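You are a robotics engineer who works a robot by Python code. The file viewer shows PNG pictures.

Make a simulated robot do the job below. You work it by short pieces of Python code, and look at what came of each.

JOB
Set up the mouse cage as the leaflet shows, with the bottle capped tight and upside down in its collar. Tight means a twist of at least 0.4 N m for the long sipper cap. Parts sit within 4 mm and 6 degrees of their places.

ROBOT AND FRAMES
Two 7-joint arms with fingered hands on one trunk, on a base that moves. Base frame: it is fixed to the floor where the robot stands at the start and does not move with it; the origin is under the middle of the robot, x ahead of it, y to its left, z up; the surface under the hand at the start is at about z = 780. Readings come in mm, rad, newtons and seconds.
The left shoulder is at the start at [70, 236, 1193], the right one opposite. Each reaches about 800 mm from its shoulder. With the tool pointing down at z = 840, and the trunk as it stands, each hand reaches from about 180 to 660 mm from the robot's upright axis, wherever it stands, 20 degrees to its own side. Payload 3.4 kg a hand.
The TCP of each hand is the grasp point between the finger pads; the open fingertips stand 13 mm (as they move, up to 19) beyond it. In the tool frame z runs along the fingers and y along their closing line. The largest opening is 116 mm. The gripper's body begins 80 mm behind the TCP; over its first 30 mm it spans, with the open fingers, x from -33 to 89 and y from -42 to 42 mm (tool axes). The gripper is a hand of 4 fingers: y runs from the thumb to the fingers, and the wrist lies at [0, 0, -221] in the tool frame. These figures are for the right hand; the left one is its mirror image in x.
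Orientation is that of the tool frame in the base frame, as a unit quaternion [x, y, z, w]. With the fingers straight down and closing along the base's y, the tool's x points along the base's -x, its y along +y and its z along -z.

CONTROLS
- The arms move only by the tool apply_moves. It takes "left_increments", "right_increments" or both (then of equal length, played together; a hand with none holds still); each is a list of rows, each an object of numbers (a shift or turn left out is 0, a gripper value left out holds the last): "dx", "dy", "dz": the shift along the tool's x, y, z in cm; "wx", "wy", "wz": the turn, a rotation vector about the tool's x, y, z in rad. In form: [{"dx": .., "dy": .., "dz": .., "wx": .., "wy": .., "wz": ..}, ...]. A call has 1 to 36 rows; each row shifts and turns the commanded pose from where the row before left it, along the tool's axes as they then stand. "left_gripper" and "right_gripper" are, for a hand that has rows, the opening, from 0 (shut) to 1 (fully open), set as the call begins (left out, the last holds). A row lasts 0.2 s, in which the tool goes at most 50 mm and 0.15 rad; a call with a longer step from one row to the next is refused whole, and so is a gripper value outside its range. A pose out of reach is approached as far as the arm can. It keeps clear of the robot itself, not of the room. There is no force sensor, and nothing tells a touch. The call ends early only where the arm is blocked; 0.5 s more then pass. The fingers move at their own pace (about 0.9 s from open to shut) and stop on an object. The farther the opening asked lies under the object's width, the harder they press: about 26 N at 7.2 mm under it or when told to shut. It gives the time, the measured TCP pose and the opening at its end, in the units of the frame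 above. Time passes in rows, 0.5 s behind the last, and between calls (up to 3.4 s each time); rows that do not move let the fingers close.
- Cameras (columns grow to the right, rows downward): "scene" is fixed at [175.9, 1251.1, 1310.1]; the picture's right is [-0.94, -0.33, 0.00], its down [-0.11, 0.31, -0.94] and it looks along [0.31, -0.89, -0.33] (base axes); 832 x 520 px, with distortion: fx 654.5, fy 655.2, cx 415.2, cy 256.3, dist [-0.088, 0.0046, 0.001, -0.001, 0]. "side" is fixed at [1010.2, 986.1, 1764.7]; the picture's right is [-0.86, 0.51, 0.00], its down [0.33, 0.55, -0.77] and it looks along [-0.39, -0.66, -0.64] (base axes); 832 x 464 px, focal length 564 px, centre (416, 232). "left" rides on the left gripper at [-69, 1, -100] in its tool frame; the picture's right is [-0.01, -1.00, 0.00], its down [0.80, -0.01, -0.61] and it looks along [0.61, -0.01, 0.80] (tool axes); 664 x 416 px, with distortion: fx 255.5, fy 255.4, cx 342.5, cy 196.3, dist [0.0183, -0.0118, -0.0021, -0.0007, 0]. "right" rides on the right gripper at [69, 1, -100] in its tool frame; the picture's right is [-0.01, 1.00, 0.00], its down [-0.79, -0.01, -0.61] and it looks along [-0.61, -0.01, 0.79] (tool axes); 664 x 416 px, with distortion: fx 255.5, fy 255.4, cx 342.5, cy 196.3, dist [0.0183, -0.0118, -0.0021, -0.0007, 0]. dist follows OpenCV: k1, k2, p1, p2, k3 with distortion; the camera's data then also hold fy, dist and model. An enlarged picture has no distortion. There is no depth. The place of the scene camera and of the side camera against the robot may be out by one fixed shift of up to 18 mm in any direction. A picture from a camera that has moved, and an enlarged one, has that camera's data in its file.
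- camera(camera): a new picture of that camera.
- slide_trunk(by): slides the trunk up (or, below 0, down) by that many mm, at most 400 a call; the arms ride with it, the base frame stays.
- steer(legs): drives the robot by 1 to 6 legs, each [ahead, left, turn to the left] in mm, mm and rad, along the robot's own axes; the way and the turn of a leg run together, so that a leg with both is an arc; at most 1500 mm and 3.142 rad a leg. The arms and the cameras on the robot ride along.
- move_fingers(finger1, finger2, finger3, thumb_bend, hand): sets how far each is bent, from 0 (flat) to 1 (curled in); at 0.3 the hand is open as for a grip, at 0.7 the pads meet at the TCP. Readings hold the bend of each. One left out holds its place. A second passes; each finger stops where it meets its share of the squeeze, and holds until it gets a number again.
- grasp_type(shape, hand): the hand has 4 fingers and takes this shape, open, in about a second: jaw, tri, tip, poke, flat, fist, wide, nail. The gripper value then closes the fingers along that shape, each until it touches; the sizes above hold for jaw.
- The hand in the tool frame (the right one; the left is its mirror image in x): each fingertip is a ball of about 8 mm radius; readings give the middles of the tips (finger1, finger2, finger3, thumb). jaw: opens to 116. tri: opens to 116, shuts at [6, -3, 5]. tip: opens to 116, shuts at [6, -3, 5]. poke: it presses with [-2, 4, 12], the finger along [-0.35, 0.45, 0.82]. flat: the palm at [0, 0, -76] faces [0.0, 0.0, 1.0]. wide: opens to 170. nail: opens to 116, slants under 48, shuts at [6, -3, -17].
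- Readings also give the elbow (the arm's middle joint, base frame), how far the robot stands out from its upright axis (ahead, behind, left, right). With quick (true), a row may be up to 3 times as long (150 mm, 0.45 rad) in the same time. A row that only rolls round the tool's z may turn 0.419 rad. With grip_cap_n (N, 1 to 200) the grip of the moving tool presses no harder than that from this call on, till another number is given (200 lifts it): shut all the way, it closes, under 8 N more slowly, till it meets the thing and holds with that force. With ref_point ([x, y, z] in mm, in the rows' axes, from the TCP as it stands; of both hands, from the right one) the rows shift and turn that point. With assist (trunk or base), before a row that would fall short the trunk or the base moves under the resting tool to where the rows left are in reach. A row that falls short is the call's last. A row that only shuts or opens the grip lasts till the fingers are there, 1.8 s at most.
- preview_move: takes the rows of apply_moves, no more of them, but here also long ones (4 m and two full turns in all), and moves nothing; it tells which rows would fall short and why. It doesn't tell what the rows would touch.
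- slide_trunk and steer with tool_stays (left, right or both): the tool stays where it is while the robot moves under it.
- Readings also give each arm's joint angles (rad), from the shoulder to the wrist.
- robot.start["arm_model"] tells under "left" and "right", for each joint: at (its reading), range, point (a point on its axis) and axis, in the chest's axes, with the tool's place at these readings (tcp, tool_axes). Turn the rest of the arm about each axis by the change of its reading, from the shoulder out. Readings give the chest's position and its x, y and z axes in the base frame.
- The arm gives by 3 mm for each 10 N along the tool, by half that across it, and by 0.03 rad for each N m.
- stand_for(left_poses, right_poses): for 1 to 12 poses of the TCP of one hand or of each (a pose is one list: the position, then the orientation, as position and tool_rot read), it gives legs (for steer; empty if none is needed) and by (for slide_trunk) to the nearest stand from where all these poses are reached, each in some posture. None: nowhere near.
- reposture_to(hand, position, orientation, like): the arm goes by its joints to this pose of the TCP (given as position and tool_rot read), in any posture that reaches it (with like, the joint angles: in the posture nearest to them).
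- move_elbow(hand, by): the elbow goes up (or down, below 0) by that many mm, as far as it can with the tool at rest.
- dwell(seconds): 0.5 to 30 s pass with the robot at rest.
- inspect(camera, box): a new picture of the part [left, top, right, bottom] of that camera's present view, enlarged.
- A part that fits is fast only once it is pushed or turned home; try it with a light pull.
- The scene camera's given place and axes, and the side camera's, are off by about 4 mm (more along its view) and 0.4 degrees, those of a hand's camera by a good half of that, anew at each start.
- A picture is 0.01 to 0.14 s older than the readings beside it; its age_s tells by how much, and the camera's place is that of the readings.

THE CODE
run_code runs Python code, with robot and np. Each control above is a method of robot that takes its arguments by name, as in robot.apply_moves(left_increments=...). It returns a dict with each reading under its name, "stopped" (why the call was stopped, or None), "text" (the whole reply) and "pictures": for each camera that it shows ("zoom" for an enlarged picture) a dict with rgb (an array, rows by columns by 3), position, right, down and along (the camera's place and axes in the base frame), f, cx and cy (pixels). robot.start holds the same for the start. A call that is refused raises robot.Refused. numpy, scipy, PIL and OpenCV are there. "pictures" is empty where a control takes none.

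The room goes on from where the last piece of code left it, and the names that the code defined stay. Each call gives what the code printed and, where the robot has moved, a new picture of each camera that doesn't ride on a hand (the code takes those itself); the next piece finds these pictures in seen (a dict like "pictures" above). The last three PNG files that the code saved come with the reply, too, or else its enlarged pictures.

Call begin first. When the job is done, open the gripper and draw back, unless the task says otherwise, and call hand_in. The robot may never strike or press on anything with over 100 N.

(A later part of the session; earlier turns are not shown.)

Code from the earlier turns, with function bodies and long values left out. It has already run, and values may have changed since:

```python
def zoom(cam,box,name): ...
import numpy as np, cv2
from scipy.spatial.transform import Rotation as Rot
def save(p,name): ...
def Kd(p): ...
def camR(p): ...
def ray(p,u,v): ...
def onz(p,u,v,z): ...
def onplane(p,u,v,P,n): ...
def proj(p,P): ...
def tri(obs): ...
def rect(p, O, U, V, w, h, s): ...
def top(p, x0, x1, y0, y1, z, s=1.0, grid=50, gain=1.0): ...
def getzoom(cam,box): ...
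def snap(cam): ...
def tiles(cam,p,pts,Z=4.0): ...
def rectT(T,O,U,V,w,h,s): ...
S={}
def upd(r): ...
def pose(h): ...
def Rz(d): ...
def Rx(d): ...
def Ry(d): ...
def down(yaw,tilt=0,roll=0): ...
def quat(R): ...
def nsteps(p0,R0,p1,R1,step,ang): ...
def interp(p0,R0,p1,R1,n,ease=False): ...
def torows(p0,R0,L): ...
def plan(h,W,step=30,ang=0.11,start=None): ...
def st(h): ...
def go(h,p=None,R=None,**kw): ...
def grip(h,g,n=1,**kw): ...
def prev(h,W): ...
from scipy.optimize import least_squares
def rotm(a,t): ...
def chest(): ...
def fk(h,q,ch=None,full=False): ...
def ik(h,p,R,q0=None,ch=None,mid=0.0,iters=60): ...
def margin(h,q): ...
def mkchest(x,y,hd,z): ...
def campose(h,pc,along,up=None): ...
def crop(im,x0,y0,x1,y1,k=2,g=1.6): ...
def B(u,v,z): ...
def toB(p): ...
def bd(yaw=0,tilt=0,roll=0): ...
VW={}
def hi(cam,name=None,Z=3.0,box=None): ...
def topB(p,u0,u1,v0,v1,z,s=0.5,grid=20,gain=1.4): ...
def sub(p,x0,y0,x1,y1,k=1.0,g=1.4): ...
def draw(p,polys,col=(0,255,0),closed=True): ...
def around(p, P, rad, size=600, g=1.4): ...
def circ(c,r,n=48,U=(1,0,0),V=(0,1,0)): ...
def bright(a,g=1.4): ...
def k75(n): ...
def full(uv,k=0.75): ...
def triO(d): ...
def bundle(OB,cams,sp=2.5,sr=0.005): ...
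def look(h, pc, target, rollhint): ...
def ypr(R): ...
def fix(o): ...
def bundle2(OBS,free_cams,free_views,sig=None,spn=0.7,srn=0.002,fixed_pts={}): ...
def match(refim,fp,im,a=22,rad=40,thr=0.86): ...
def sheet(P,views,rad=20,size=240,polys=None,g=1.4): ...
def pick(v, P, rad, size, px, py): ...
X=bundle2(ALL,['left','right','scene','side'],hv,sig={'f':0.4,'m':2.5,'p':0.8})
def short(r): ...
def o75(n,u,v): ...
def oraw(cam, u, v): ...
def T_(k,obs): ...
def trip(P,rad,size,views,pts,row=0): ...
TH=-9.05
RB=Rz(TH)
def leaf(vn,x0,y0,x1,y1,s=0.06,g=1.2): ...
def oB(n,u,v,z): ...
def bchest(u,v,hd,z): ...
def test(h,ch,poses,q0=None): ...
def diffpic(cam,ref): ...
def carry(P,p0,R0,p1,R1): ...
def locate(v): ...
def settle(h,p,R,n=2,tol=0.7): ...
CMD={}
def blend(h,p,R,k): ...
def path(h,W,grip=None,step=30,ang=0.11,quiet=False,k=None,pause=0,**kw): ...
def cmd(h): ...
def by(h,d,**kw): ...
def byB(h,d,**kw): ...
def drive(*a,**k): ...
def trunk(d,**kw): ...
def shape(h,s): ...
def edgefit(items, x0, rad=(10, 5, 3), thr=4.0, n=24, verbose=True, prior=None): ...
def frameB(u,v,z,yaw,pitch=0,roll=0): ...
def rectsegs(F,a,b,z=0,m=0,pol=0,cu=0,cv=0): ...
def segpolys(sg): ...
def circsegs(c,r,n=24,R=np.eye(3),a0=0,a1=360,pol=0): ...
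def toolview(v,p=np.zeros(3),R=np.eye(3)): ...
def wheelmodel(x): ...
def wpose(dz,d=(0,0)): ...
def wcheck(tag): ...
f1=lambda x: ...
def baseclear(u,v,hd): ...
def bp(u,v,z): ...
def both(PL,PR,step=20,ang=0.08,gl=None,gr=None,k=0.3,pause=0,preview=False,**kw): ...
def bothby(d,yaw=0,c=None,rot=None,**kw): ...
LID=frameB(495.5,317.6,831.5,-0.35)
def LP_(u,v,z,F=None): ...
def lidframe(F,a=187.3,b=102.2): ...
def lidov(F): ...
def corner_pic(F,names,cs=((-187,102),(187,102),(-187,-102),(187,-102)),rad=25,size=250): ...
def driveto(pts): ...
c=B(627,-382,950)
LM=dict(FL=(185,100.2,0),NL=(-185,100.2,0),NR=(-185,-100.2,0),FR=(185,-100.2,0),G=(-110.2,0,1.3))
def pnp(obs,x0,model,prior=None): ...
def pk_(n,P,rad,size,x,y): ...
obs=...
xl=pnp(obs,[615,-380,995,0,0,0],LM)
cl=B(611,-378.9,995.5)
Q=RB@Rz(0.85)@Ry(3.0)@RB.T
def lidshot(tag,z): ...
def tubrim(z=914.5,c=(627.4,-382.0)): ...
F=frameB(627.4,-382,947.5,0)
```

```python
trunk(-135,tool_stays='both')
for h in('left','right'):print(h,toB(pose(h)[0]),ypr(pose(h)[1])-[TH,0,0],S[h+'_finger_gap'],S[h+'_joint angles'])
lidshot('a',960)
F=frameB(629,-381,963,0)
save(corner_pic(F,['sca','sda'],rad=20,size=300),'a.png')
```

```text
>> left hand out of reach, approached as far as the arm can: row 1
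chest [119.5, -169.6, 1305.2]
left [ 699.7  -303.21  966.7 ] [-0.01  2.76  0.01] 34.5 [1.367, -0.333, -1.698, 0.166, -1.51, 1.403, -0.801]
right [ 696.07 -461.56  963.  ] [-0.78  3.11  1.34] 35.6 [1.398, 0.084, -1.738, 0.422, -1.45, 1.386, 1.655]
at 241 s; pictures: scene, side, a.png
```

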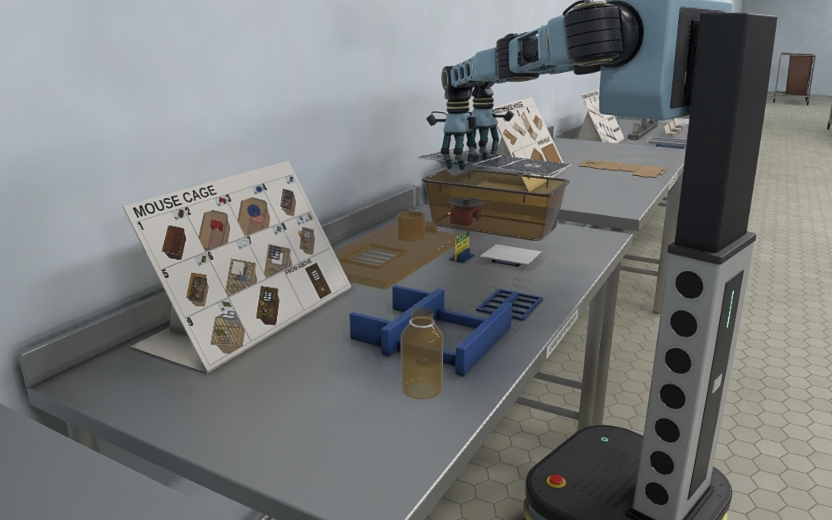

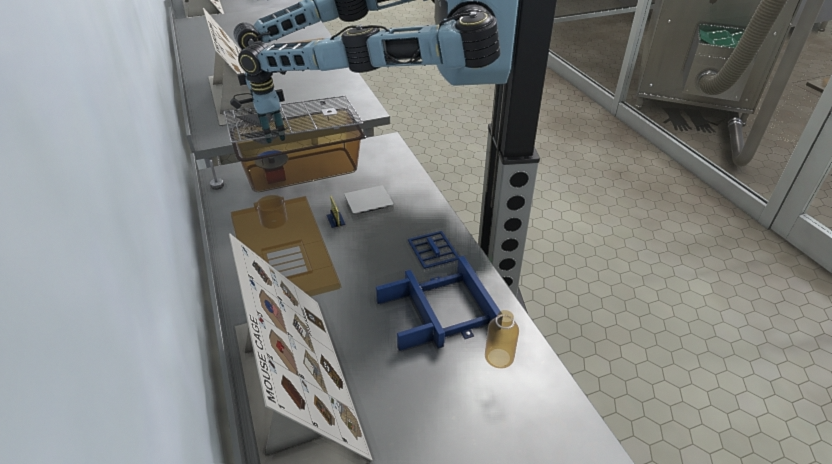

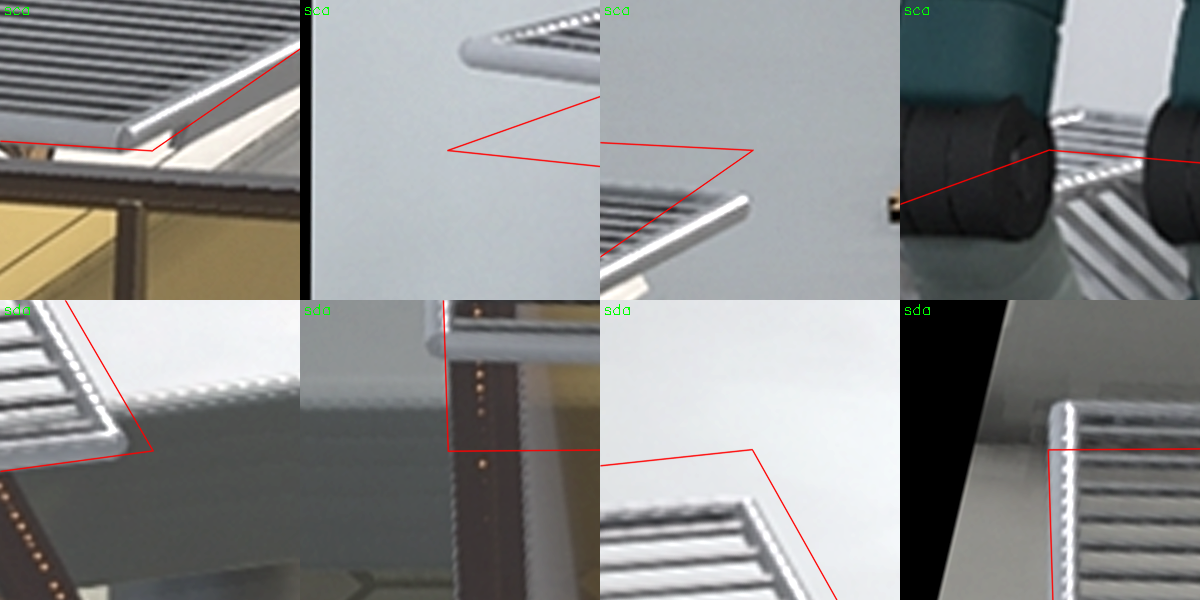

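```python
def lidpnp(F,names,picks,x0,rad=20,size=300,prior=None):
    cs=dict(NL=(-187,102),FL=(187,102),NR=(-187,-102),FR=(187,-102));obs=[]
    for j,n in enumerate(names):
        for i,k in enumerate(cs):
            q=picks[j][i]
            if q: obs.append((VW[n],k,pk_(n,LP_(*cs[k],0,F),rad,size,q[0]-i*size,q[1]-j*size)))
    return pnp(obs,x0,LM,prior)
xl=lidpnp(F,['sca','sda'],[[(127,135),(476,52),(738,206),None],[(114,442),(440,343),(745,505),(1064,413)]],[629,-381,963,0,0,0])
pl,Rl=pose('left');pr,Rr=pose('right')
both((pl+B(-1,0,30),None),(pr+B(-1,0,35),Rz(0.3)@RB@Rx(-1.0)@RB.T@Rr),step=6,k=0.7)
trunk(-100,tool_stays='both')
for h in('left','right'):print(h,toB(pose(h)[0]),ypr(pose(h)[1])-[TH,0,0],S[h+'_finger_gap'],S[h+'_joint angles'])
```

```text
pose [ 630.02 -384.4   965.21   -0.93   -1.66    2.41] res [-0.79  0.2   0.13  0.1  -0.36 -0.07 -0.31 -0.36  0.9  -0.23 -0.53  0.11  0.67 -0.19]
  >> left hand out of reach, approached as far as the arm can: row 1 (row 1: the arm would meet the robot's body; short by 3.0 mm and 0.0 rad)
left B [ 699.81 -302.59  968.8 ] errB [  1.1    0.62 -27.9 ] rot [-0.35  0.09  0.24] gap 34.7 q [ 1.37 -0.33 -1.7   0.16 -1.51  1.4  -0.8 ] cz 1305.2
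right B [ 698.47 -462.69  966.6 ] errB [  3.41  -1.14 -31.4 ] rot [ 0.31  0.07 -0.05] gap 35.6 q [ 1.44  0.06 -1.9   0.39 -1.29  1.36  1.64] cz 1305.2
  >> left hand out of reach, approached as far as the arm can: row 1
chest [119.6, -169.5, 1305.2]
left [ 699.94 -302.77  968.7 ] [ 0.21  2.85 -0.34] 34.7 [1.368, -0.33, -1.695, 0.164, -1.506, 1.401, -0.805]
right [ 698.39 -462.81  966.7 ] [-0.57  3.16  0.65] 35.6 [1.435, 0.058, -1.904, 0.391, -1.288, 1.367, 1.635]
at 243 s; pictures: scene, side
```

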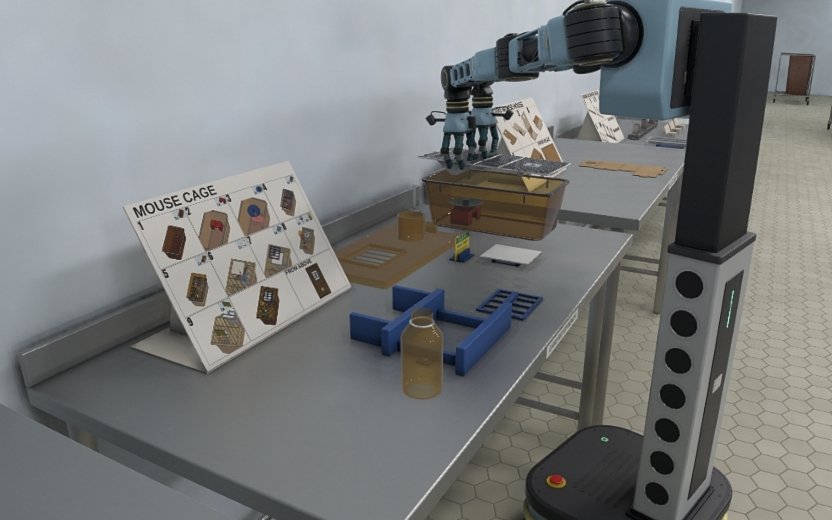

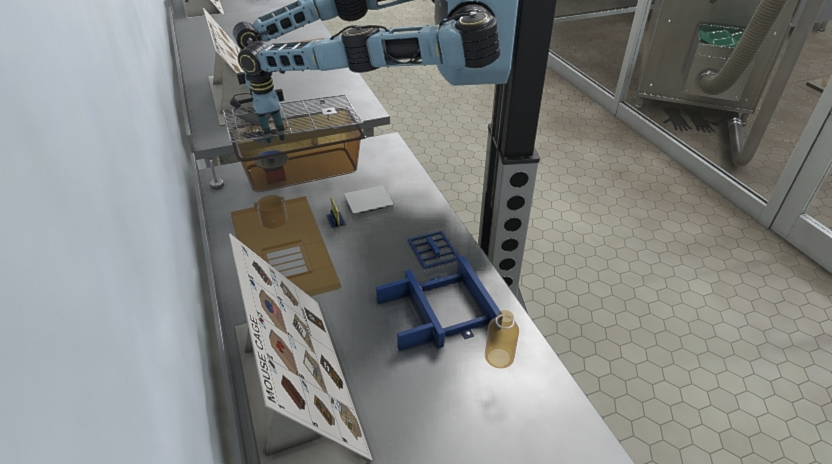

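```python
for d in([0,10,10],[-10,15,20],[0,20,30],[-20,0,20]):
    print(d);bothby(d,step=6,preview=True)
print(S['left_elbow'],S['right_elbow'])
```

```text
[0, 10, 10]
left hand would fall short: row 1, 2, 3 (row 1: joint 2, 4 at its end (1 is at the shoulder); short by 5.0 mm and 0.0 rad; another posture of the arm reaches the last pose; with assist the robot looks for a place from which the rows are in reach)
left fingertips at the last pose, as now bent (base frame): [[662.0, -379.0, 975.0], [625.0, -371.0, 977.0], [618.0, -417.0, 977.0], [656.0, -424.0, 975.0]]
right fingertips at the last pose, as now bent (base frame): [[600.0, -526.0, 973.0], [638.0, -5
[-10, 15, 20]
left hand would fall short: row 1, 2, 3, 4, 5 (row 1: joint 2, 4 at its end (1 is at the shoulder); short by 4.0 mm and 0.0 rad; another posture of the arm reaches the last pose; with assist the robot looks for a place from which the rows are in reach)
left fingertips at the last pose, as now bent (base frame): [[653.0, -372.0, 985.0], [616.0, -364.0, 987.0], [609.0, -411.0, 988.0], [647.0, -418.0, 986.0]]
right fingertips at the last pose, as now bent (base frame): [[591.0, -520.0, 983.0], [628
[0, 20, 30]
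left hand would fall short: row 1, 2, 3, 4, 5, 6, 7 (row 1: joint 2, 4 at its end (1 is at the shoulder); short by 4.0 mm and 0.0 rad; another posture of the arm reaches the last pose; with assist the robot looks for a place from which the rows are in reach)
left fingertips at the last pose, as now bent (base frame): [[664.0, -369.0, 995.0], [627.0, -361.0, 997.0], [620.0, -407.0, 998.0], [657.0, -414.0, 996.0]]
right fingertips at the last pose, as now bent (base frame): [[601.0, -516.0, 993.0]
[-20, 0, 20]
left hand would fall short: row 1, 2, 3, 4, 5 (row 1: joint 2, 4 at its end (1 is at the shoulder); short by 4.0 mm and 0.0 rad; another posture of the arm reaches the last pose; with assist the robot looks for a place from which the rows are in reach)
left fingertips at the last pose, as now bent (base frame): [[641.0, -385.0, 985.0], [604.0, -378.0, 987.0], [597.0, -424.0, 988.0], [634.0, -431.0, 986.0]]
right fingertips at the last pose, as now bent (base frame): [[579.0, -533.0, 983.0], [616
[448.7, -185.9, 1250.8] [331.0, -509.9, 1260.5]
at 243 s; pictures: scene, side
```

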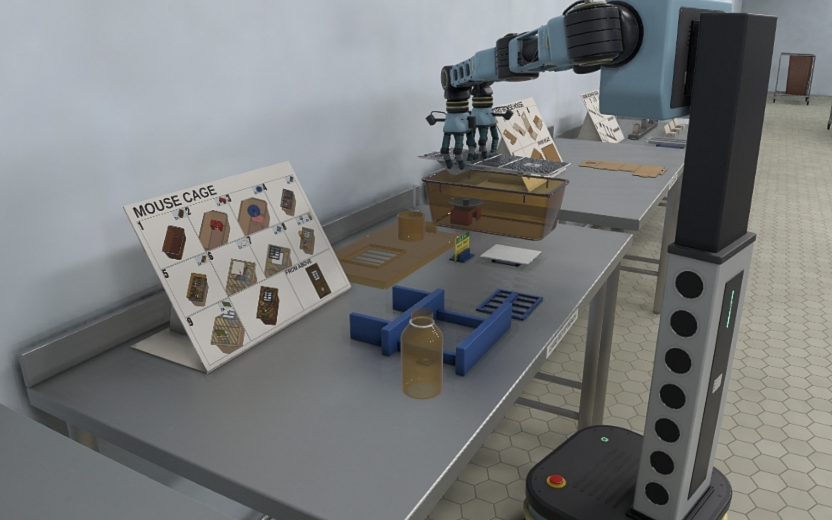

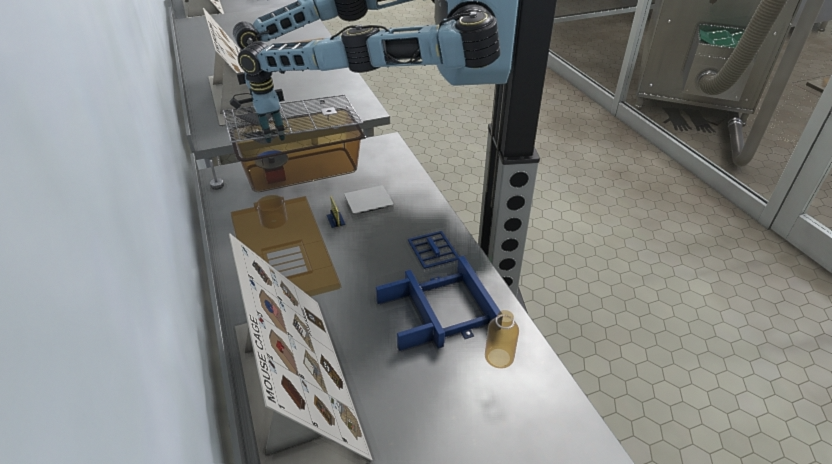

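```python
def pv1(d,n=1):
    a={}
    for h in('left','right'):
        p,R=pose(h);a[h+'_increments']=torows(p,R,interp(p,R,p+B(*d),R,n))
    print(d,n,robot.preview_move(**a)['text'].split('\n')[0][:200])
for d in([-15,13,4],[-20,18,15],[-8,7,2],[0,0,30],[-25,0,25],[0,25,25],[-20,20,35],[0,0,0]):pv1(d)
```

```text
[-15, 13, 4] 1 left hand would fall short: row 1 (row 1: joint 2, 4 at its end (1 is at the shoulder); short by 20.0 mm and 0.0 rad; another posture of the arm reaches the last pose; with assist the robot looks for 
[-20, 18, 15] 1 left hand would fall short: row 1 (row 1: joint 2, 4 at its end (1 is at the shoulder); short by 31.0 mm and 0.0 rad; another posture of the arm reaches the last pose; with assist the robot looks for 
[-8, 7, 2] 1 left hand would fall short: row 1 (row 1: joint 2, 4 at its end (1 is at the shoulder); short by 11.0 mm and 0.0 rad; another posture of the arm reaches the last pose; with assist the robot looks for 
[0, 0, 30] 1 left hand would fall short: row 1 (row 1: joint 2, 4 at its end (1 is at the shoulder); short by 30.0 mm and 0.0 rad; another posture of the arm reaches the last pose; with assist the robot looks for 
[-25, 0, 25] 1 left hand would fall short: row 1 (row 1: joint 2, 4 at its end (1 is at the shoulder); short by 36.0 mm and 0.0 rad; another posture of the arm reaches the last pose; with assist the robot looks for 
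[0, 25, 25] 1 left hand would fall short: row 1 (row 1: joint 2, 4 at its end (1 is at the shoulder); short by 36.0 mm and 0.0 rad; another posture of the arm reaches the last pose; with assist the robot looks for 
[-20, 20, 35] 1 left hand would fall short: row 1 (row 1: joint 2, 4 at its end (1 is at the shoulder); short by 45.0 mm and 0.0 rad; another posture of the arm reaches the last pose; with assist the robot looks for 
[0, 0, 0] 1 every row is in reach
at 243 s; pictures: scene, side
```

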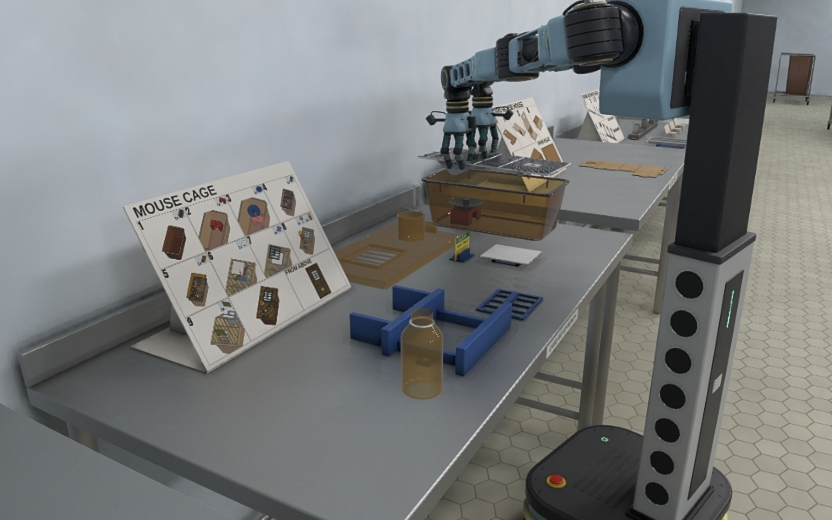

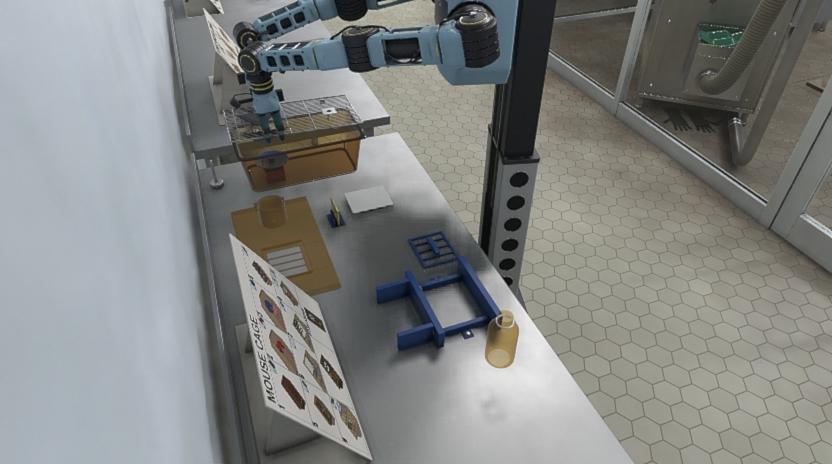

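```python
p,R=pose('left')
def pvl(d,w=(0,0,0),n=1):
    R2=Rot.from_rotvec(np.radians(B(*w))).as_matrix()@R
    t=robot.preview_move(left_increments=torows(p,R,interp(p,R,p+B(*d),R2,n)))['text'].split('\n')[0];print(d,w,t[:150])
for d in([-1,0,0],[-3,0,0],[-10,0,0],[0,3,0],[0,10,0],[0,0,3],[0,0,-3],[0,-3,0],[3,3,0],[10,12,0],[-10,-10,0],[-60,60,40],[-150,150,40]):pvl(d)
for w in([0,-2,0],[0,-6,0],[-2,0,0],[2,0,0],[0,0,3]):pvl([0,0,0],w)
```

```text
[-1, 0, 0] (0, 0, 0) every row is in reach
[-3, 0, 0] (0, 0, 0) left hand would fall short: row 1 (row 1: joint 2, 4 at its end (1 is at the shoulder); short by 3.0 mm and 0.0 rad; another posture of the arm reache
[-10, 0, 0] (0, 0, 0) left hand would fall short: row 1 (row 1: joint 2, 4 at its end (1 is at the shoulder); short by 10.0 mm and 0.0 rad; another posture of the arm reach
[0, 3, 0] (0, 0, 0) left hand would fall short: row 1 (row 1: joint 2, 4 at its end (1 is at the shoulder); short by 3.0 mm and 0.0 rad; another posture of the arm reache
[0, 10, 0] (0, 0, 0) left hand would fall short: row 1 (row 1: joint 2, 4 at its end (1 is at the shoulder); short by 10.0 mm and 0.0 rad; another posture of the arm reach
[0, 0, 3] (0, 0, 0) left hand would fall short: row 1 (row 1: the arm would meet the robot's body; short by 3.0 mm and 0.0 rad; another posture of the arm reaches the las
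[0, 0, -3] (0, 0, 0) every row is in reach
[0, -3, 0] (0, 0, 0) every row is in reach
[3, 3, 0] (0, 0, 0) every row is in reach
[10, 12, 0] (0, 0, 0) every row is in reach
[-10, -10, 0] (0, 0, 0) left hand would fall short: row 1 (row 1: joint 2, 4 at its end (1 is at the shoulder); short by 14.0 mm and 0.0 rad; another posture of the arm reach
[-60, 60, 40] (0, 0, 0) left hand would fall short: row 1 (row 1: joint 2, 4 at its end (1 is at the shoulder); short by 94.0 mm and 0.0 rad; another posture of the arm reach
[-150, 150, 40] (0, 0, 0) left hand would fall short: row 1 (row 1: joint 2, 4 at its end (1 is at the shoulder); short by 216.0 mm and 0.0 rad; another posture of the arm reac
[0, 0, 0] [0, -2, 0] every row is in reach
[0, 0, 0] [0, -6, 0] left hand would fall short: row 1 (row 1: joint 2, 4 at its end (1 is at the shoulder); short by 0.0 mm and 0.105 rad; another posture of the arm reac
[0, 0, 0] [-2, 0, 0] every row is in reach
[0, 0, 0] [2, 0, 0] every row is in reach
[0, 0, 0] [0, 0, 3] left hand would fall short: row 1 (row 1: the arm would meet the robot's body; short by 0.0 mm and 0.052 rad; another posture of the arm reaches the l
at 243 s; pictures: scene, side
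```

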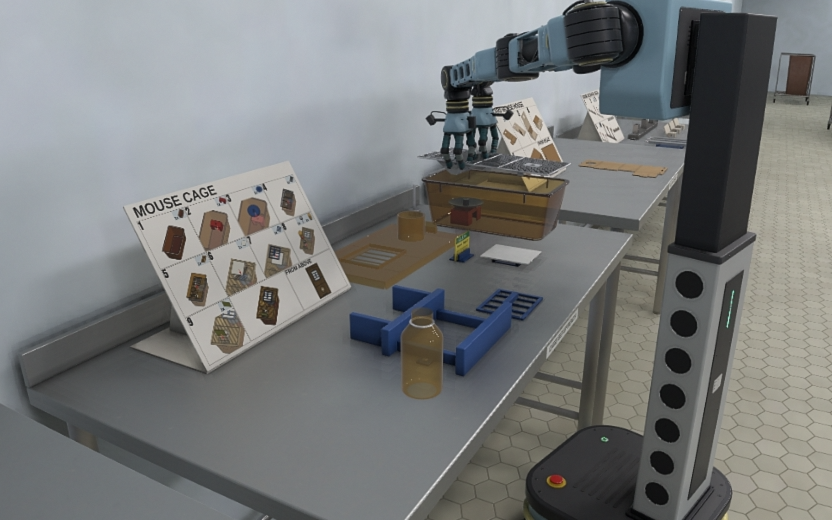

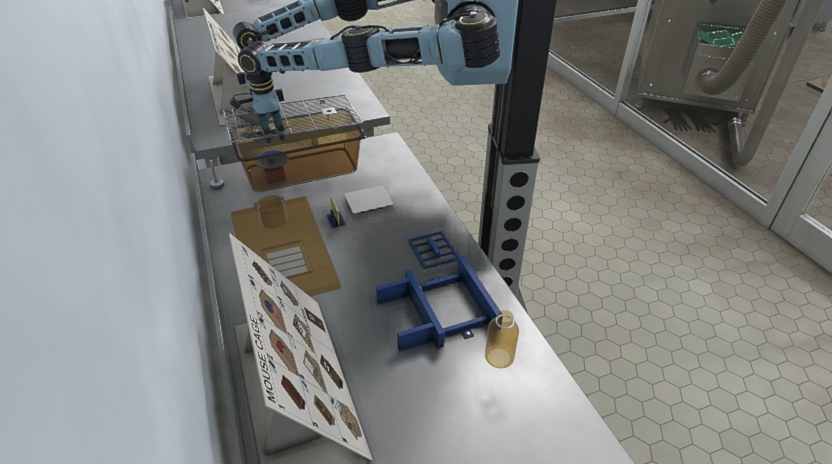

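```python
lidshot('a',960)
F=frameB(631,-382,966,-0.4,-1.8,1.0)
save(corner_pic(F,['sca','sda'],rad=15,size=300),'a.png')
save(np.vstack([draw(draw(sub(VW[n],400,0,1992,1060,0.75,1.3),lidframe(F)),tubrim(),(255,0,0))['rgb'] for n in('La','Ra')]),'b.png')
```

```text
at 243 s; pictures: a.png, b.png
```

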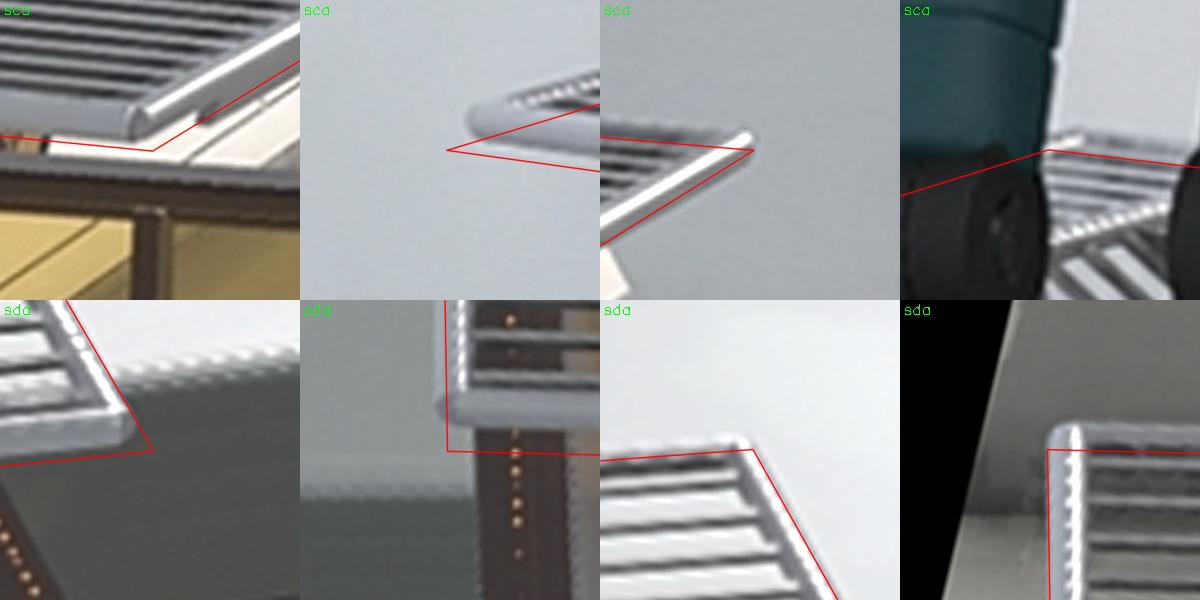

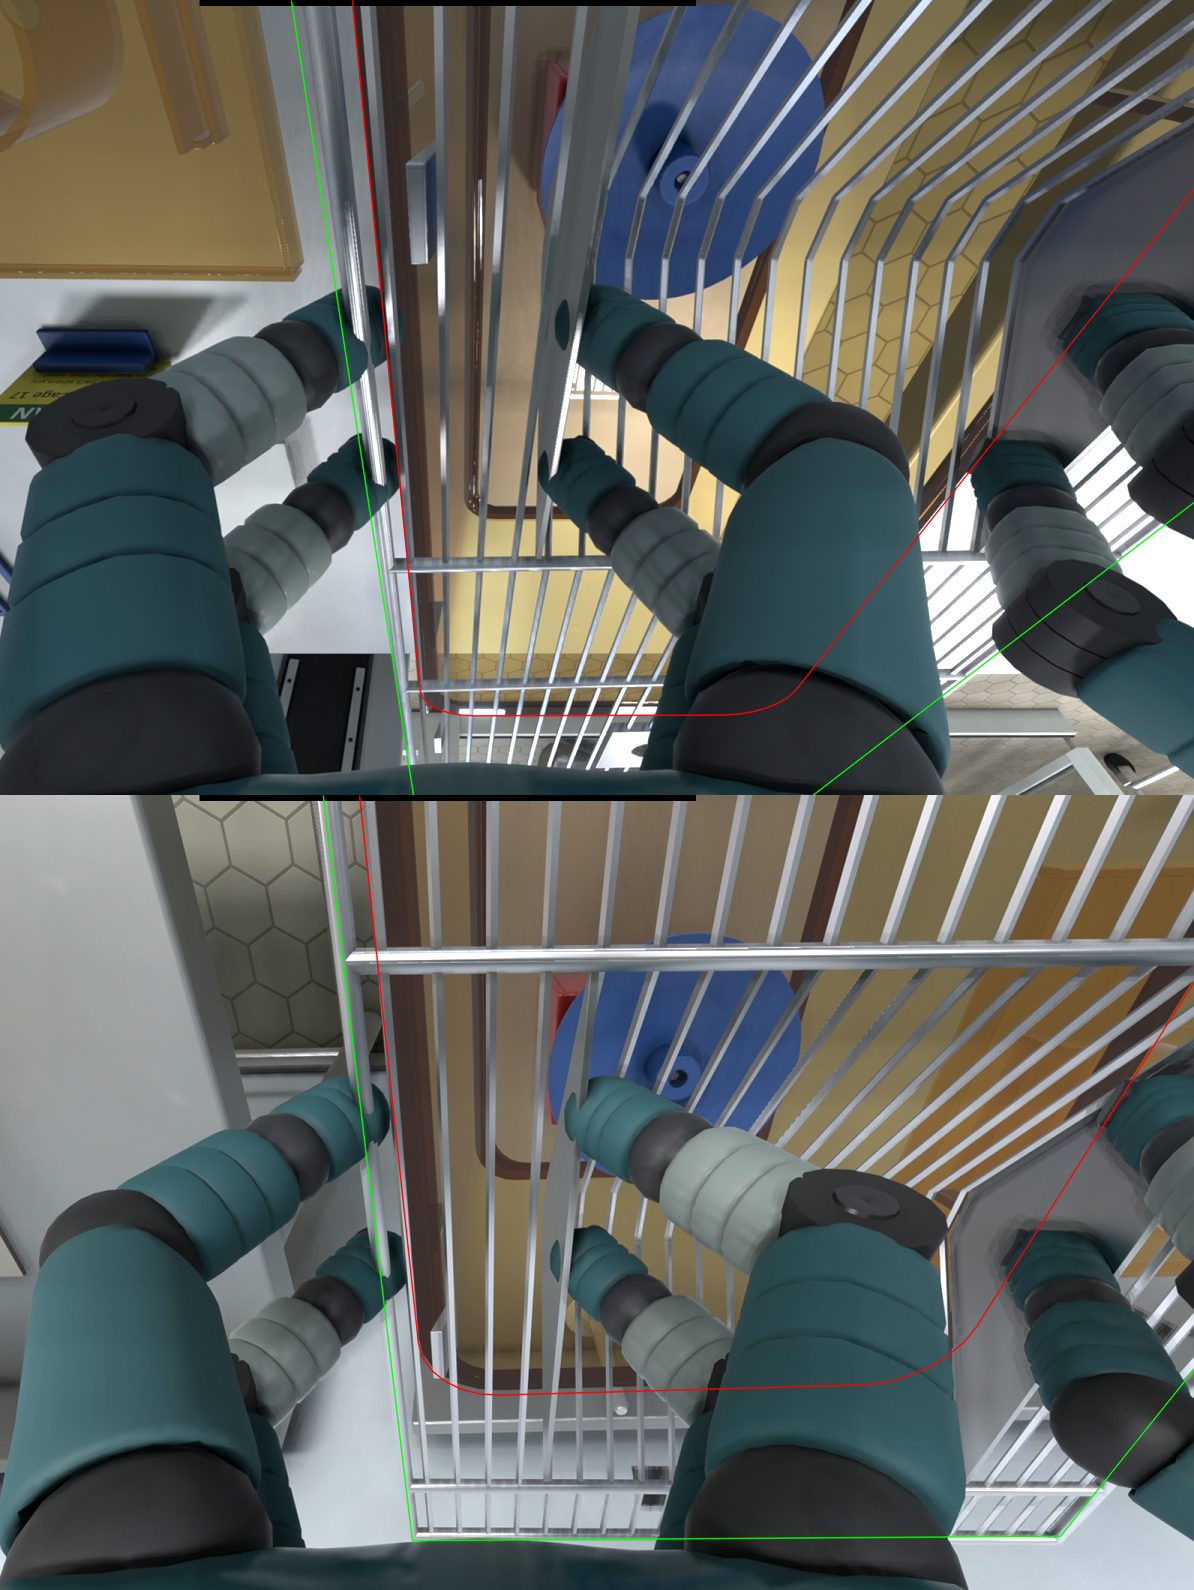

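```python
LM.update(b2L=(19.8,100.2,1),b1L=(-50.2,100.2,1),b2R=(19.8,-100.2,1))
def lidpnp2(F,names,picks,extra,x0,rad=15,size=300):
    cs=dict(NL=(-187,102),FL=(187,102),NR=(-187,-102),FR=(187,-102));obs=[]
    for j,n in enumerate(names):
        for i,k in enumerate(cs):
            q=picks[j][i]
            if q: obs.append((VW[n],k,pk_(n,LP_(*cs[k],0,F),rad,size,q[0]-i*size,q[1]-j*size)))
    for n,k,x,y in extra: obs.append((VW[n],k,np.array([400+(x+.5)/.75-.5,(y+.5)/.75-.5])))
    return pnp(obs,x0,LM)
xl=lidpnp2(F,['sca','sda'],[[(138,122),(485,122),(740,146),None],[(116,425),(457,410),(739,452),(1068,441)]],[('La','b2L',395,567),('La','b1L',410,689),('Ra','b2R',349,165),('Ra','FR',418,738)],[631,-382,966,0,0,0])
```

```text
pose [ 631.11 -383.62  966.81   -0.68   -1.79    1.47] res [-0.61  0.5  -0.17  0.77 -0.96  0.37  0.27  0.15  0.95  0.5  -0.23  0.34  0.73  0.6  -1.41  1.44 -1.6   0.58 -2.85  1.14 -1.85  0.55]
at 243 s; pictures: none, as the robot has not moved
```

```python
CMD.clear()
pl,Rl=pose('left');pr,Rr=pose('right')
Q=RB@Ry(1.7)@RB.T
TL=(pl+B(-4.4,2.0,-2),Q@Rl);TR=(pr+B(-2.6,2.0,2),Rz(0.5)@Q@Rr)
a={}
for h,T in(('left',TL),('right',TR)):
    p,R=pose(h);a[h+'_increments']=torows(p,R,interp(p,R,*T,2))
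t=robot.preview_move(**a)['text'].split('\n')[0];print(t)
if 'every row' in t:
    r=upd(robot.apply_moves(**a));short(r)
    for h in('left','right'):print(h,toB(pose(h)[0]),ypr(pose(h)[1])-[TH,0,0],S[h+'_finger_gap'],S[h+'_joint angles'])
    trunk(-22)
    for h in('left','right'):print(h,toB(pose(h)[0]),ypr(pose(h)[1])-[TH,0,0],S[h+'_finger_gap'],S[h+'_joint angles'])
    lidshot('a',960)
    F=frameB(627.4,-382,pose('left')[0][2]+1,0,0,0)
    save(corner_pic(F,['sca','sda'],rad=15,size=300),'a.png')
    save(np.vstack([draw(draw(sub(VW[n],400,0,1992,1060,0.75,1.3),lidframe(F)),tubrim(),(255,0,0))['rgb'] for n in('La','Ra')]),'b.png')
```

```text
every row is in reach
left [ 696.33 -301.12  967.2 ] [ 0.4   4.42 -0.91] 34.8 [1.347, -0.356, -1.58, 0.098, -1.6, 1.414, -0.841]
right [ 692.61 -459.58  967.5 ] [-0.12  4.4   0.34] 35.5 [1.417, 0.019, -1.887, 0.332, -1.309, 1.396, 1.609]
chest [118.7, -169.5, 1278.8]
left [ 695.15 -301.31  944.2 ] [ 0.3   4.91 -0.49] 34.6 [1.332, -0.309, -1.314, 0.199, -1.874, 1.461, -0.798]
right [ 692.17 -461.27  944.8 ] [-0.35  4.52  0.43] 35.6 [1.464, 0.058, -1.984, 0.422, -1.215, 1.379, 1.648]
at 246 s; pictures: scene, side, a.png, b.png
```

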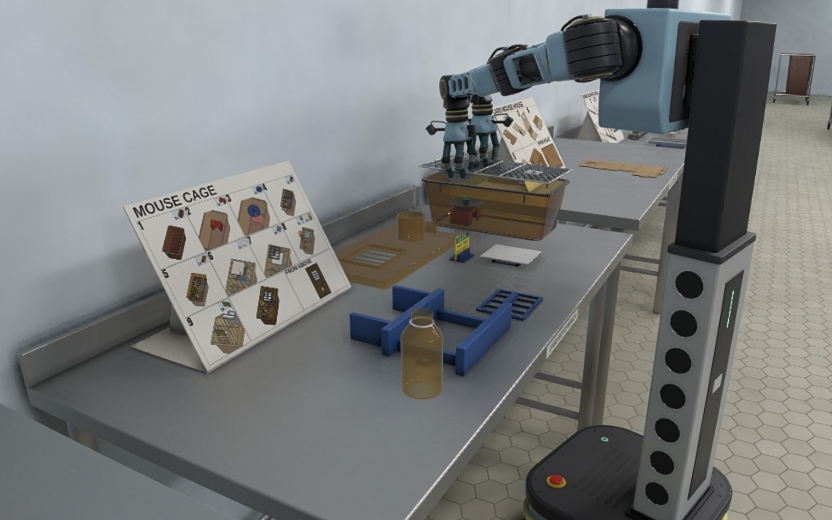

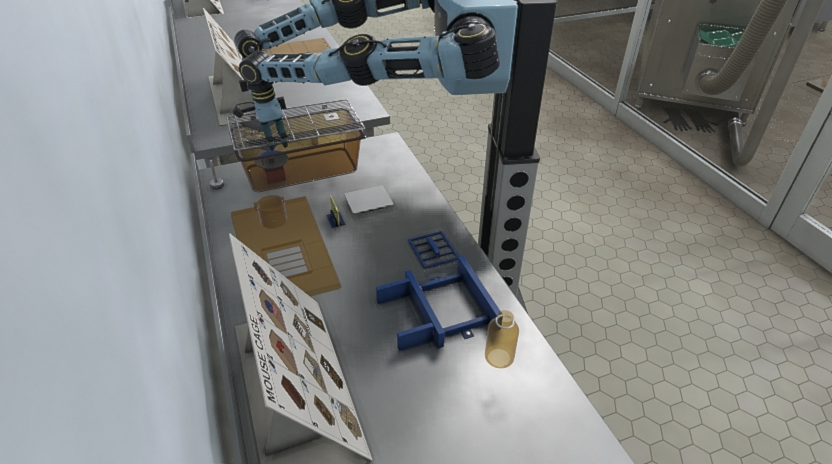

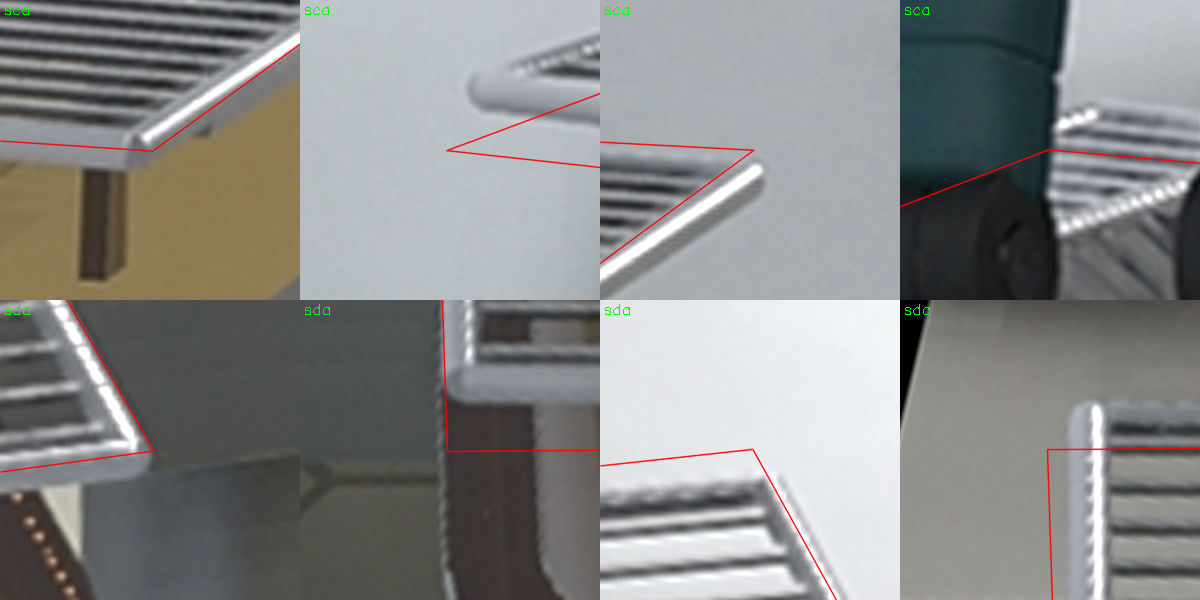

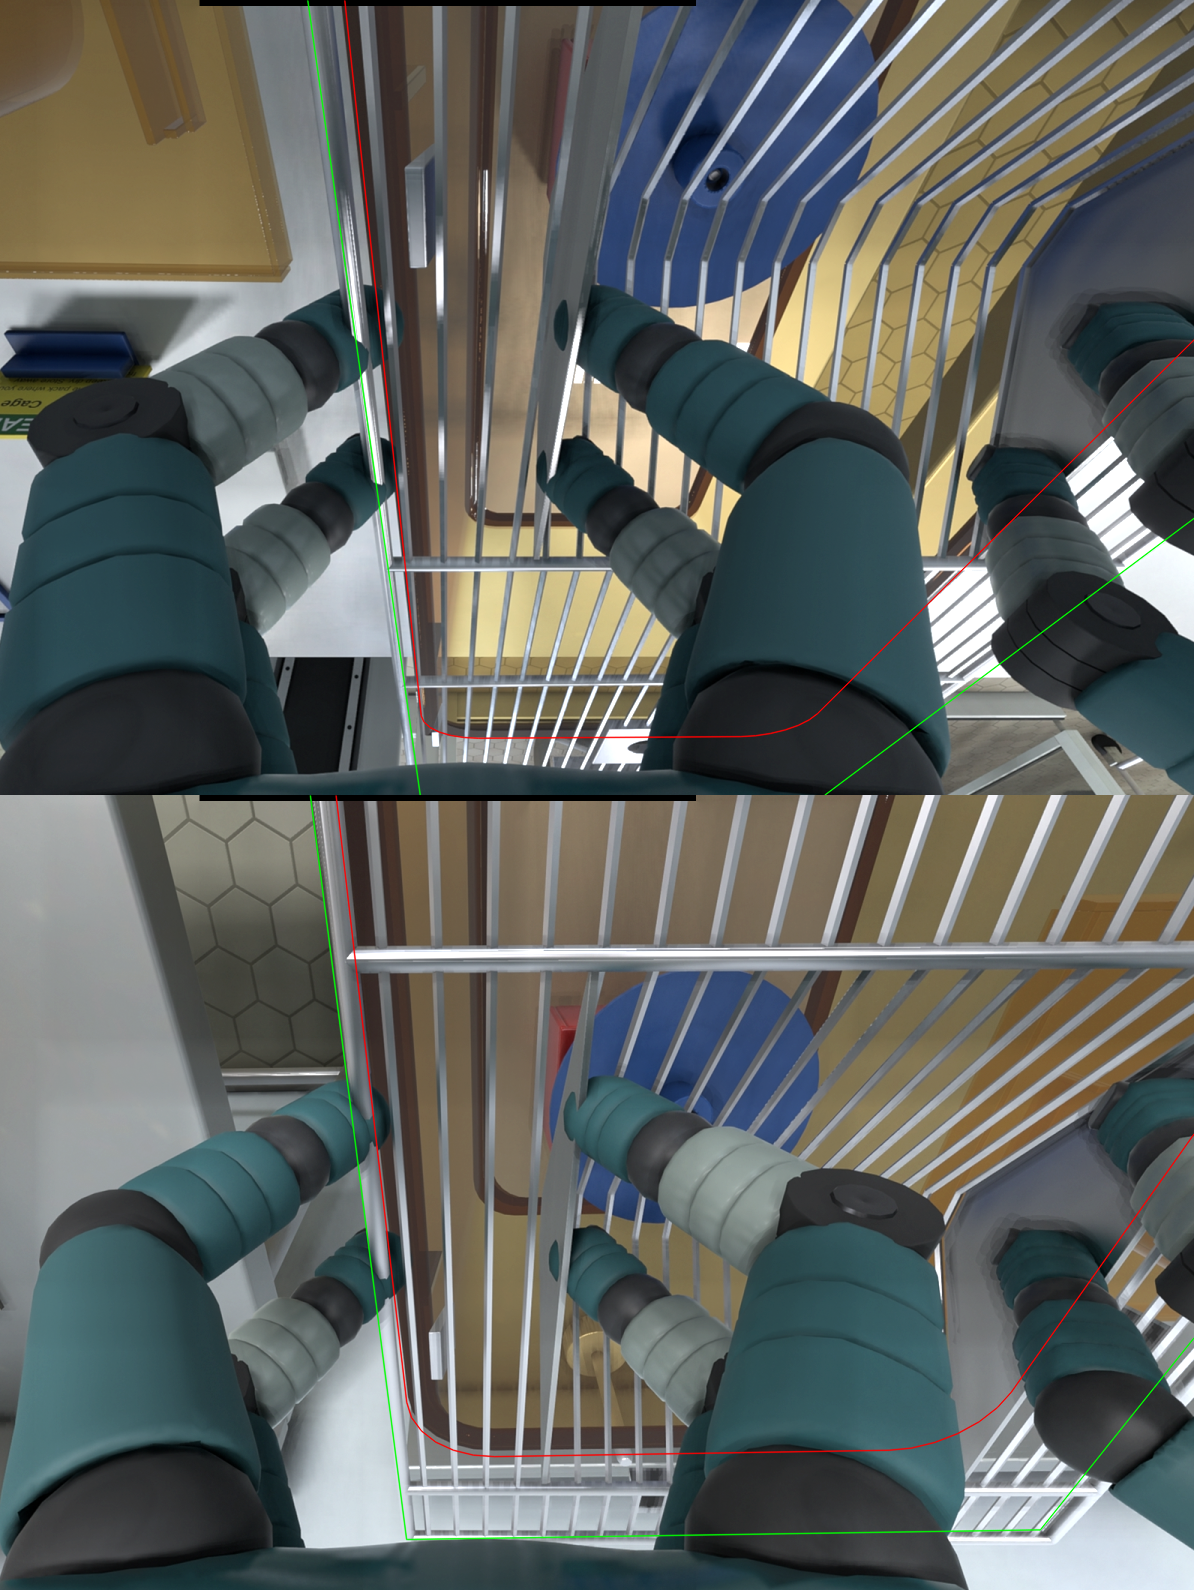

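```python
LM.update(b2L=(19.8,99,1),b1L=(-50.2,99,1),b2R=(19.8,-99,1))
xl=lidpnp2(F,['sca','sda'],[[(137,152),(487,92),(752,177),None],[(134,456),(465,385),(757,488),(1090,420)]],[('La','b2L',392,564),('La','b1L',408,686),('Ra','b2R',350,165),('Ra','FR',413,742)],[627,-382,946,0,0,0])
CMD.clear();pl,Rl=pose('left');pr,Rr=pose('right')
dy=-xl[3];dv=-382-xl[1]+66*np.radians(dy);du=627.4-xl[0]
print(du,dv,dy)
```

```text
pose [ 625.99 -380.83  946.78   -0.65   -0.81    0.56] res [-0.91  0.01 -0.35  0.48 -1.09  0.24  0.36  0.37  1.05  0.54  1.    0.09  0.75  0.42  0.49  1.58 -0.33  0.05 -0.76  1.2  -1.26  0.78]
1.4147884135359163 -0.4135061627011226 0.6527426588603297
at 246 s; pictures: none, as the robot has not moved
```

```python
both((pl+B(0.4,-0.2,0),Rl),(pr+B(2.3,-0.2,1.0),Rz(0.4)@Rr),step=3)
trunk(-16)
for h in('left','right'):print(h,toB(pose(h)[0]),ypr(pose(h)[1])-[TH,0,0],S[h+'_finger_gap'],S[h+'_joint angles'])
lidshot('a',960)
F=frameB(627.4,-382,pose('left')[0][2]+2,0,0,0)
save(corner_pic(F,['sca','sda'],rad=15,size=300),'a.png')
save(np.vstack([draw(draw(sub(VW[n],400,0,1992,1060,0.75,1.3),lidframe(F)),tubrim(),(255,0,0))['rgb'] for n in('La','Ra')]),'b.png')
save(around(VW['sca'],B(627,-382,915),220,1500,1.6)['rgb'][520:950],'c.png')
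```

```text
left B [ 695.66 -301.33  944.2 ] errB [0.11 0.18 0.  ] rot [-0.09 -0.12  0.35] gap 34.6 q [ 1.33 -0.31 -1.31  0.2  -1.87  1.46 -0.79] cz 1278.8
right B [ 694.74 -460.25  945.3 ] errB [ 0.27  1.22 -0.5 ] rot [-0.09 -0.12  0.06] gap 35.3 q [ 1.46  0.04 -1.98  0.4  -1.22  1.38  1.63] cz 1278.8
chest [118.0, -168.8, 1252.0]
left [ 696.69 -301.47  929.6 ] [ 0.3   4.79 -0.48] 34.6 [1.372, -0.244, -1.497, 0.319, -1.681, 1.473, -0.735]
right [ 693.18 -461.21  929.9 ] [-0.12  4.29  0.46] 35.6 [1.504, 0.084, -2.004, 0.48, -1.194, 1.384, 1.665]
at 248 s; pictures: scene, side, a.png, b.png, c.png
```

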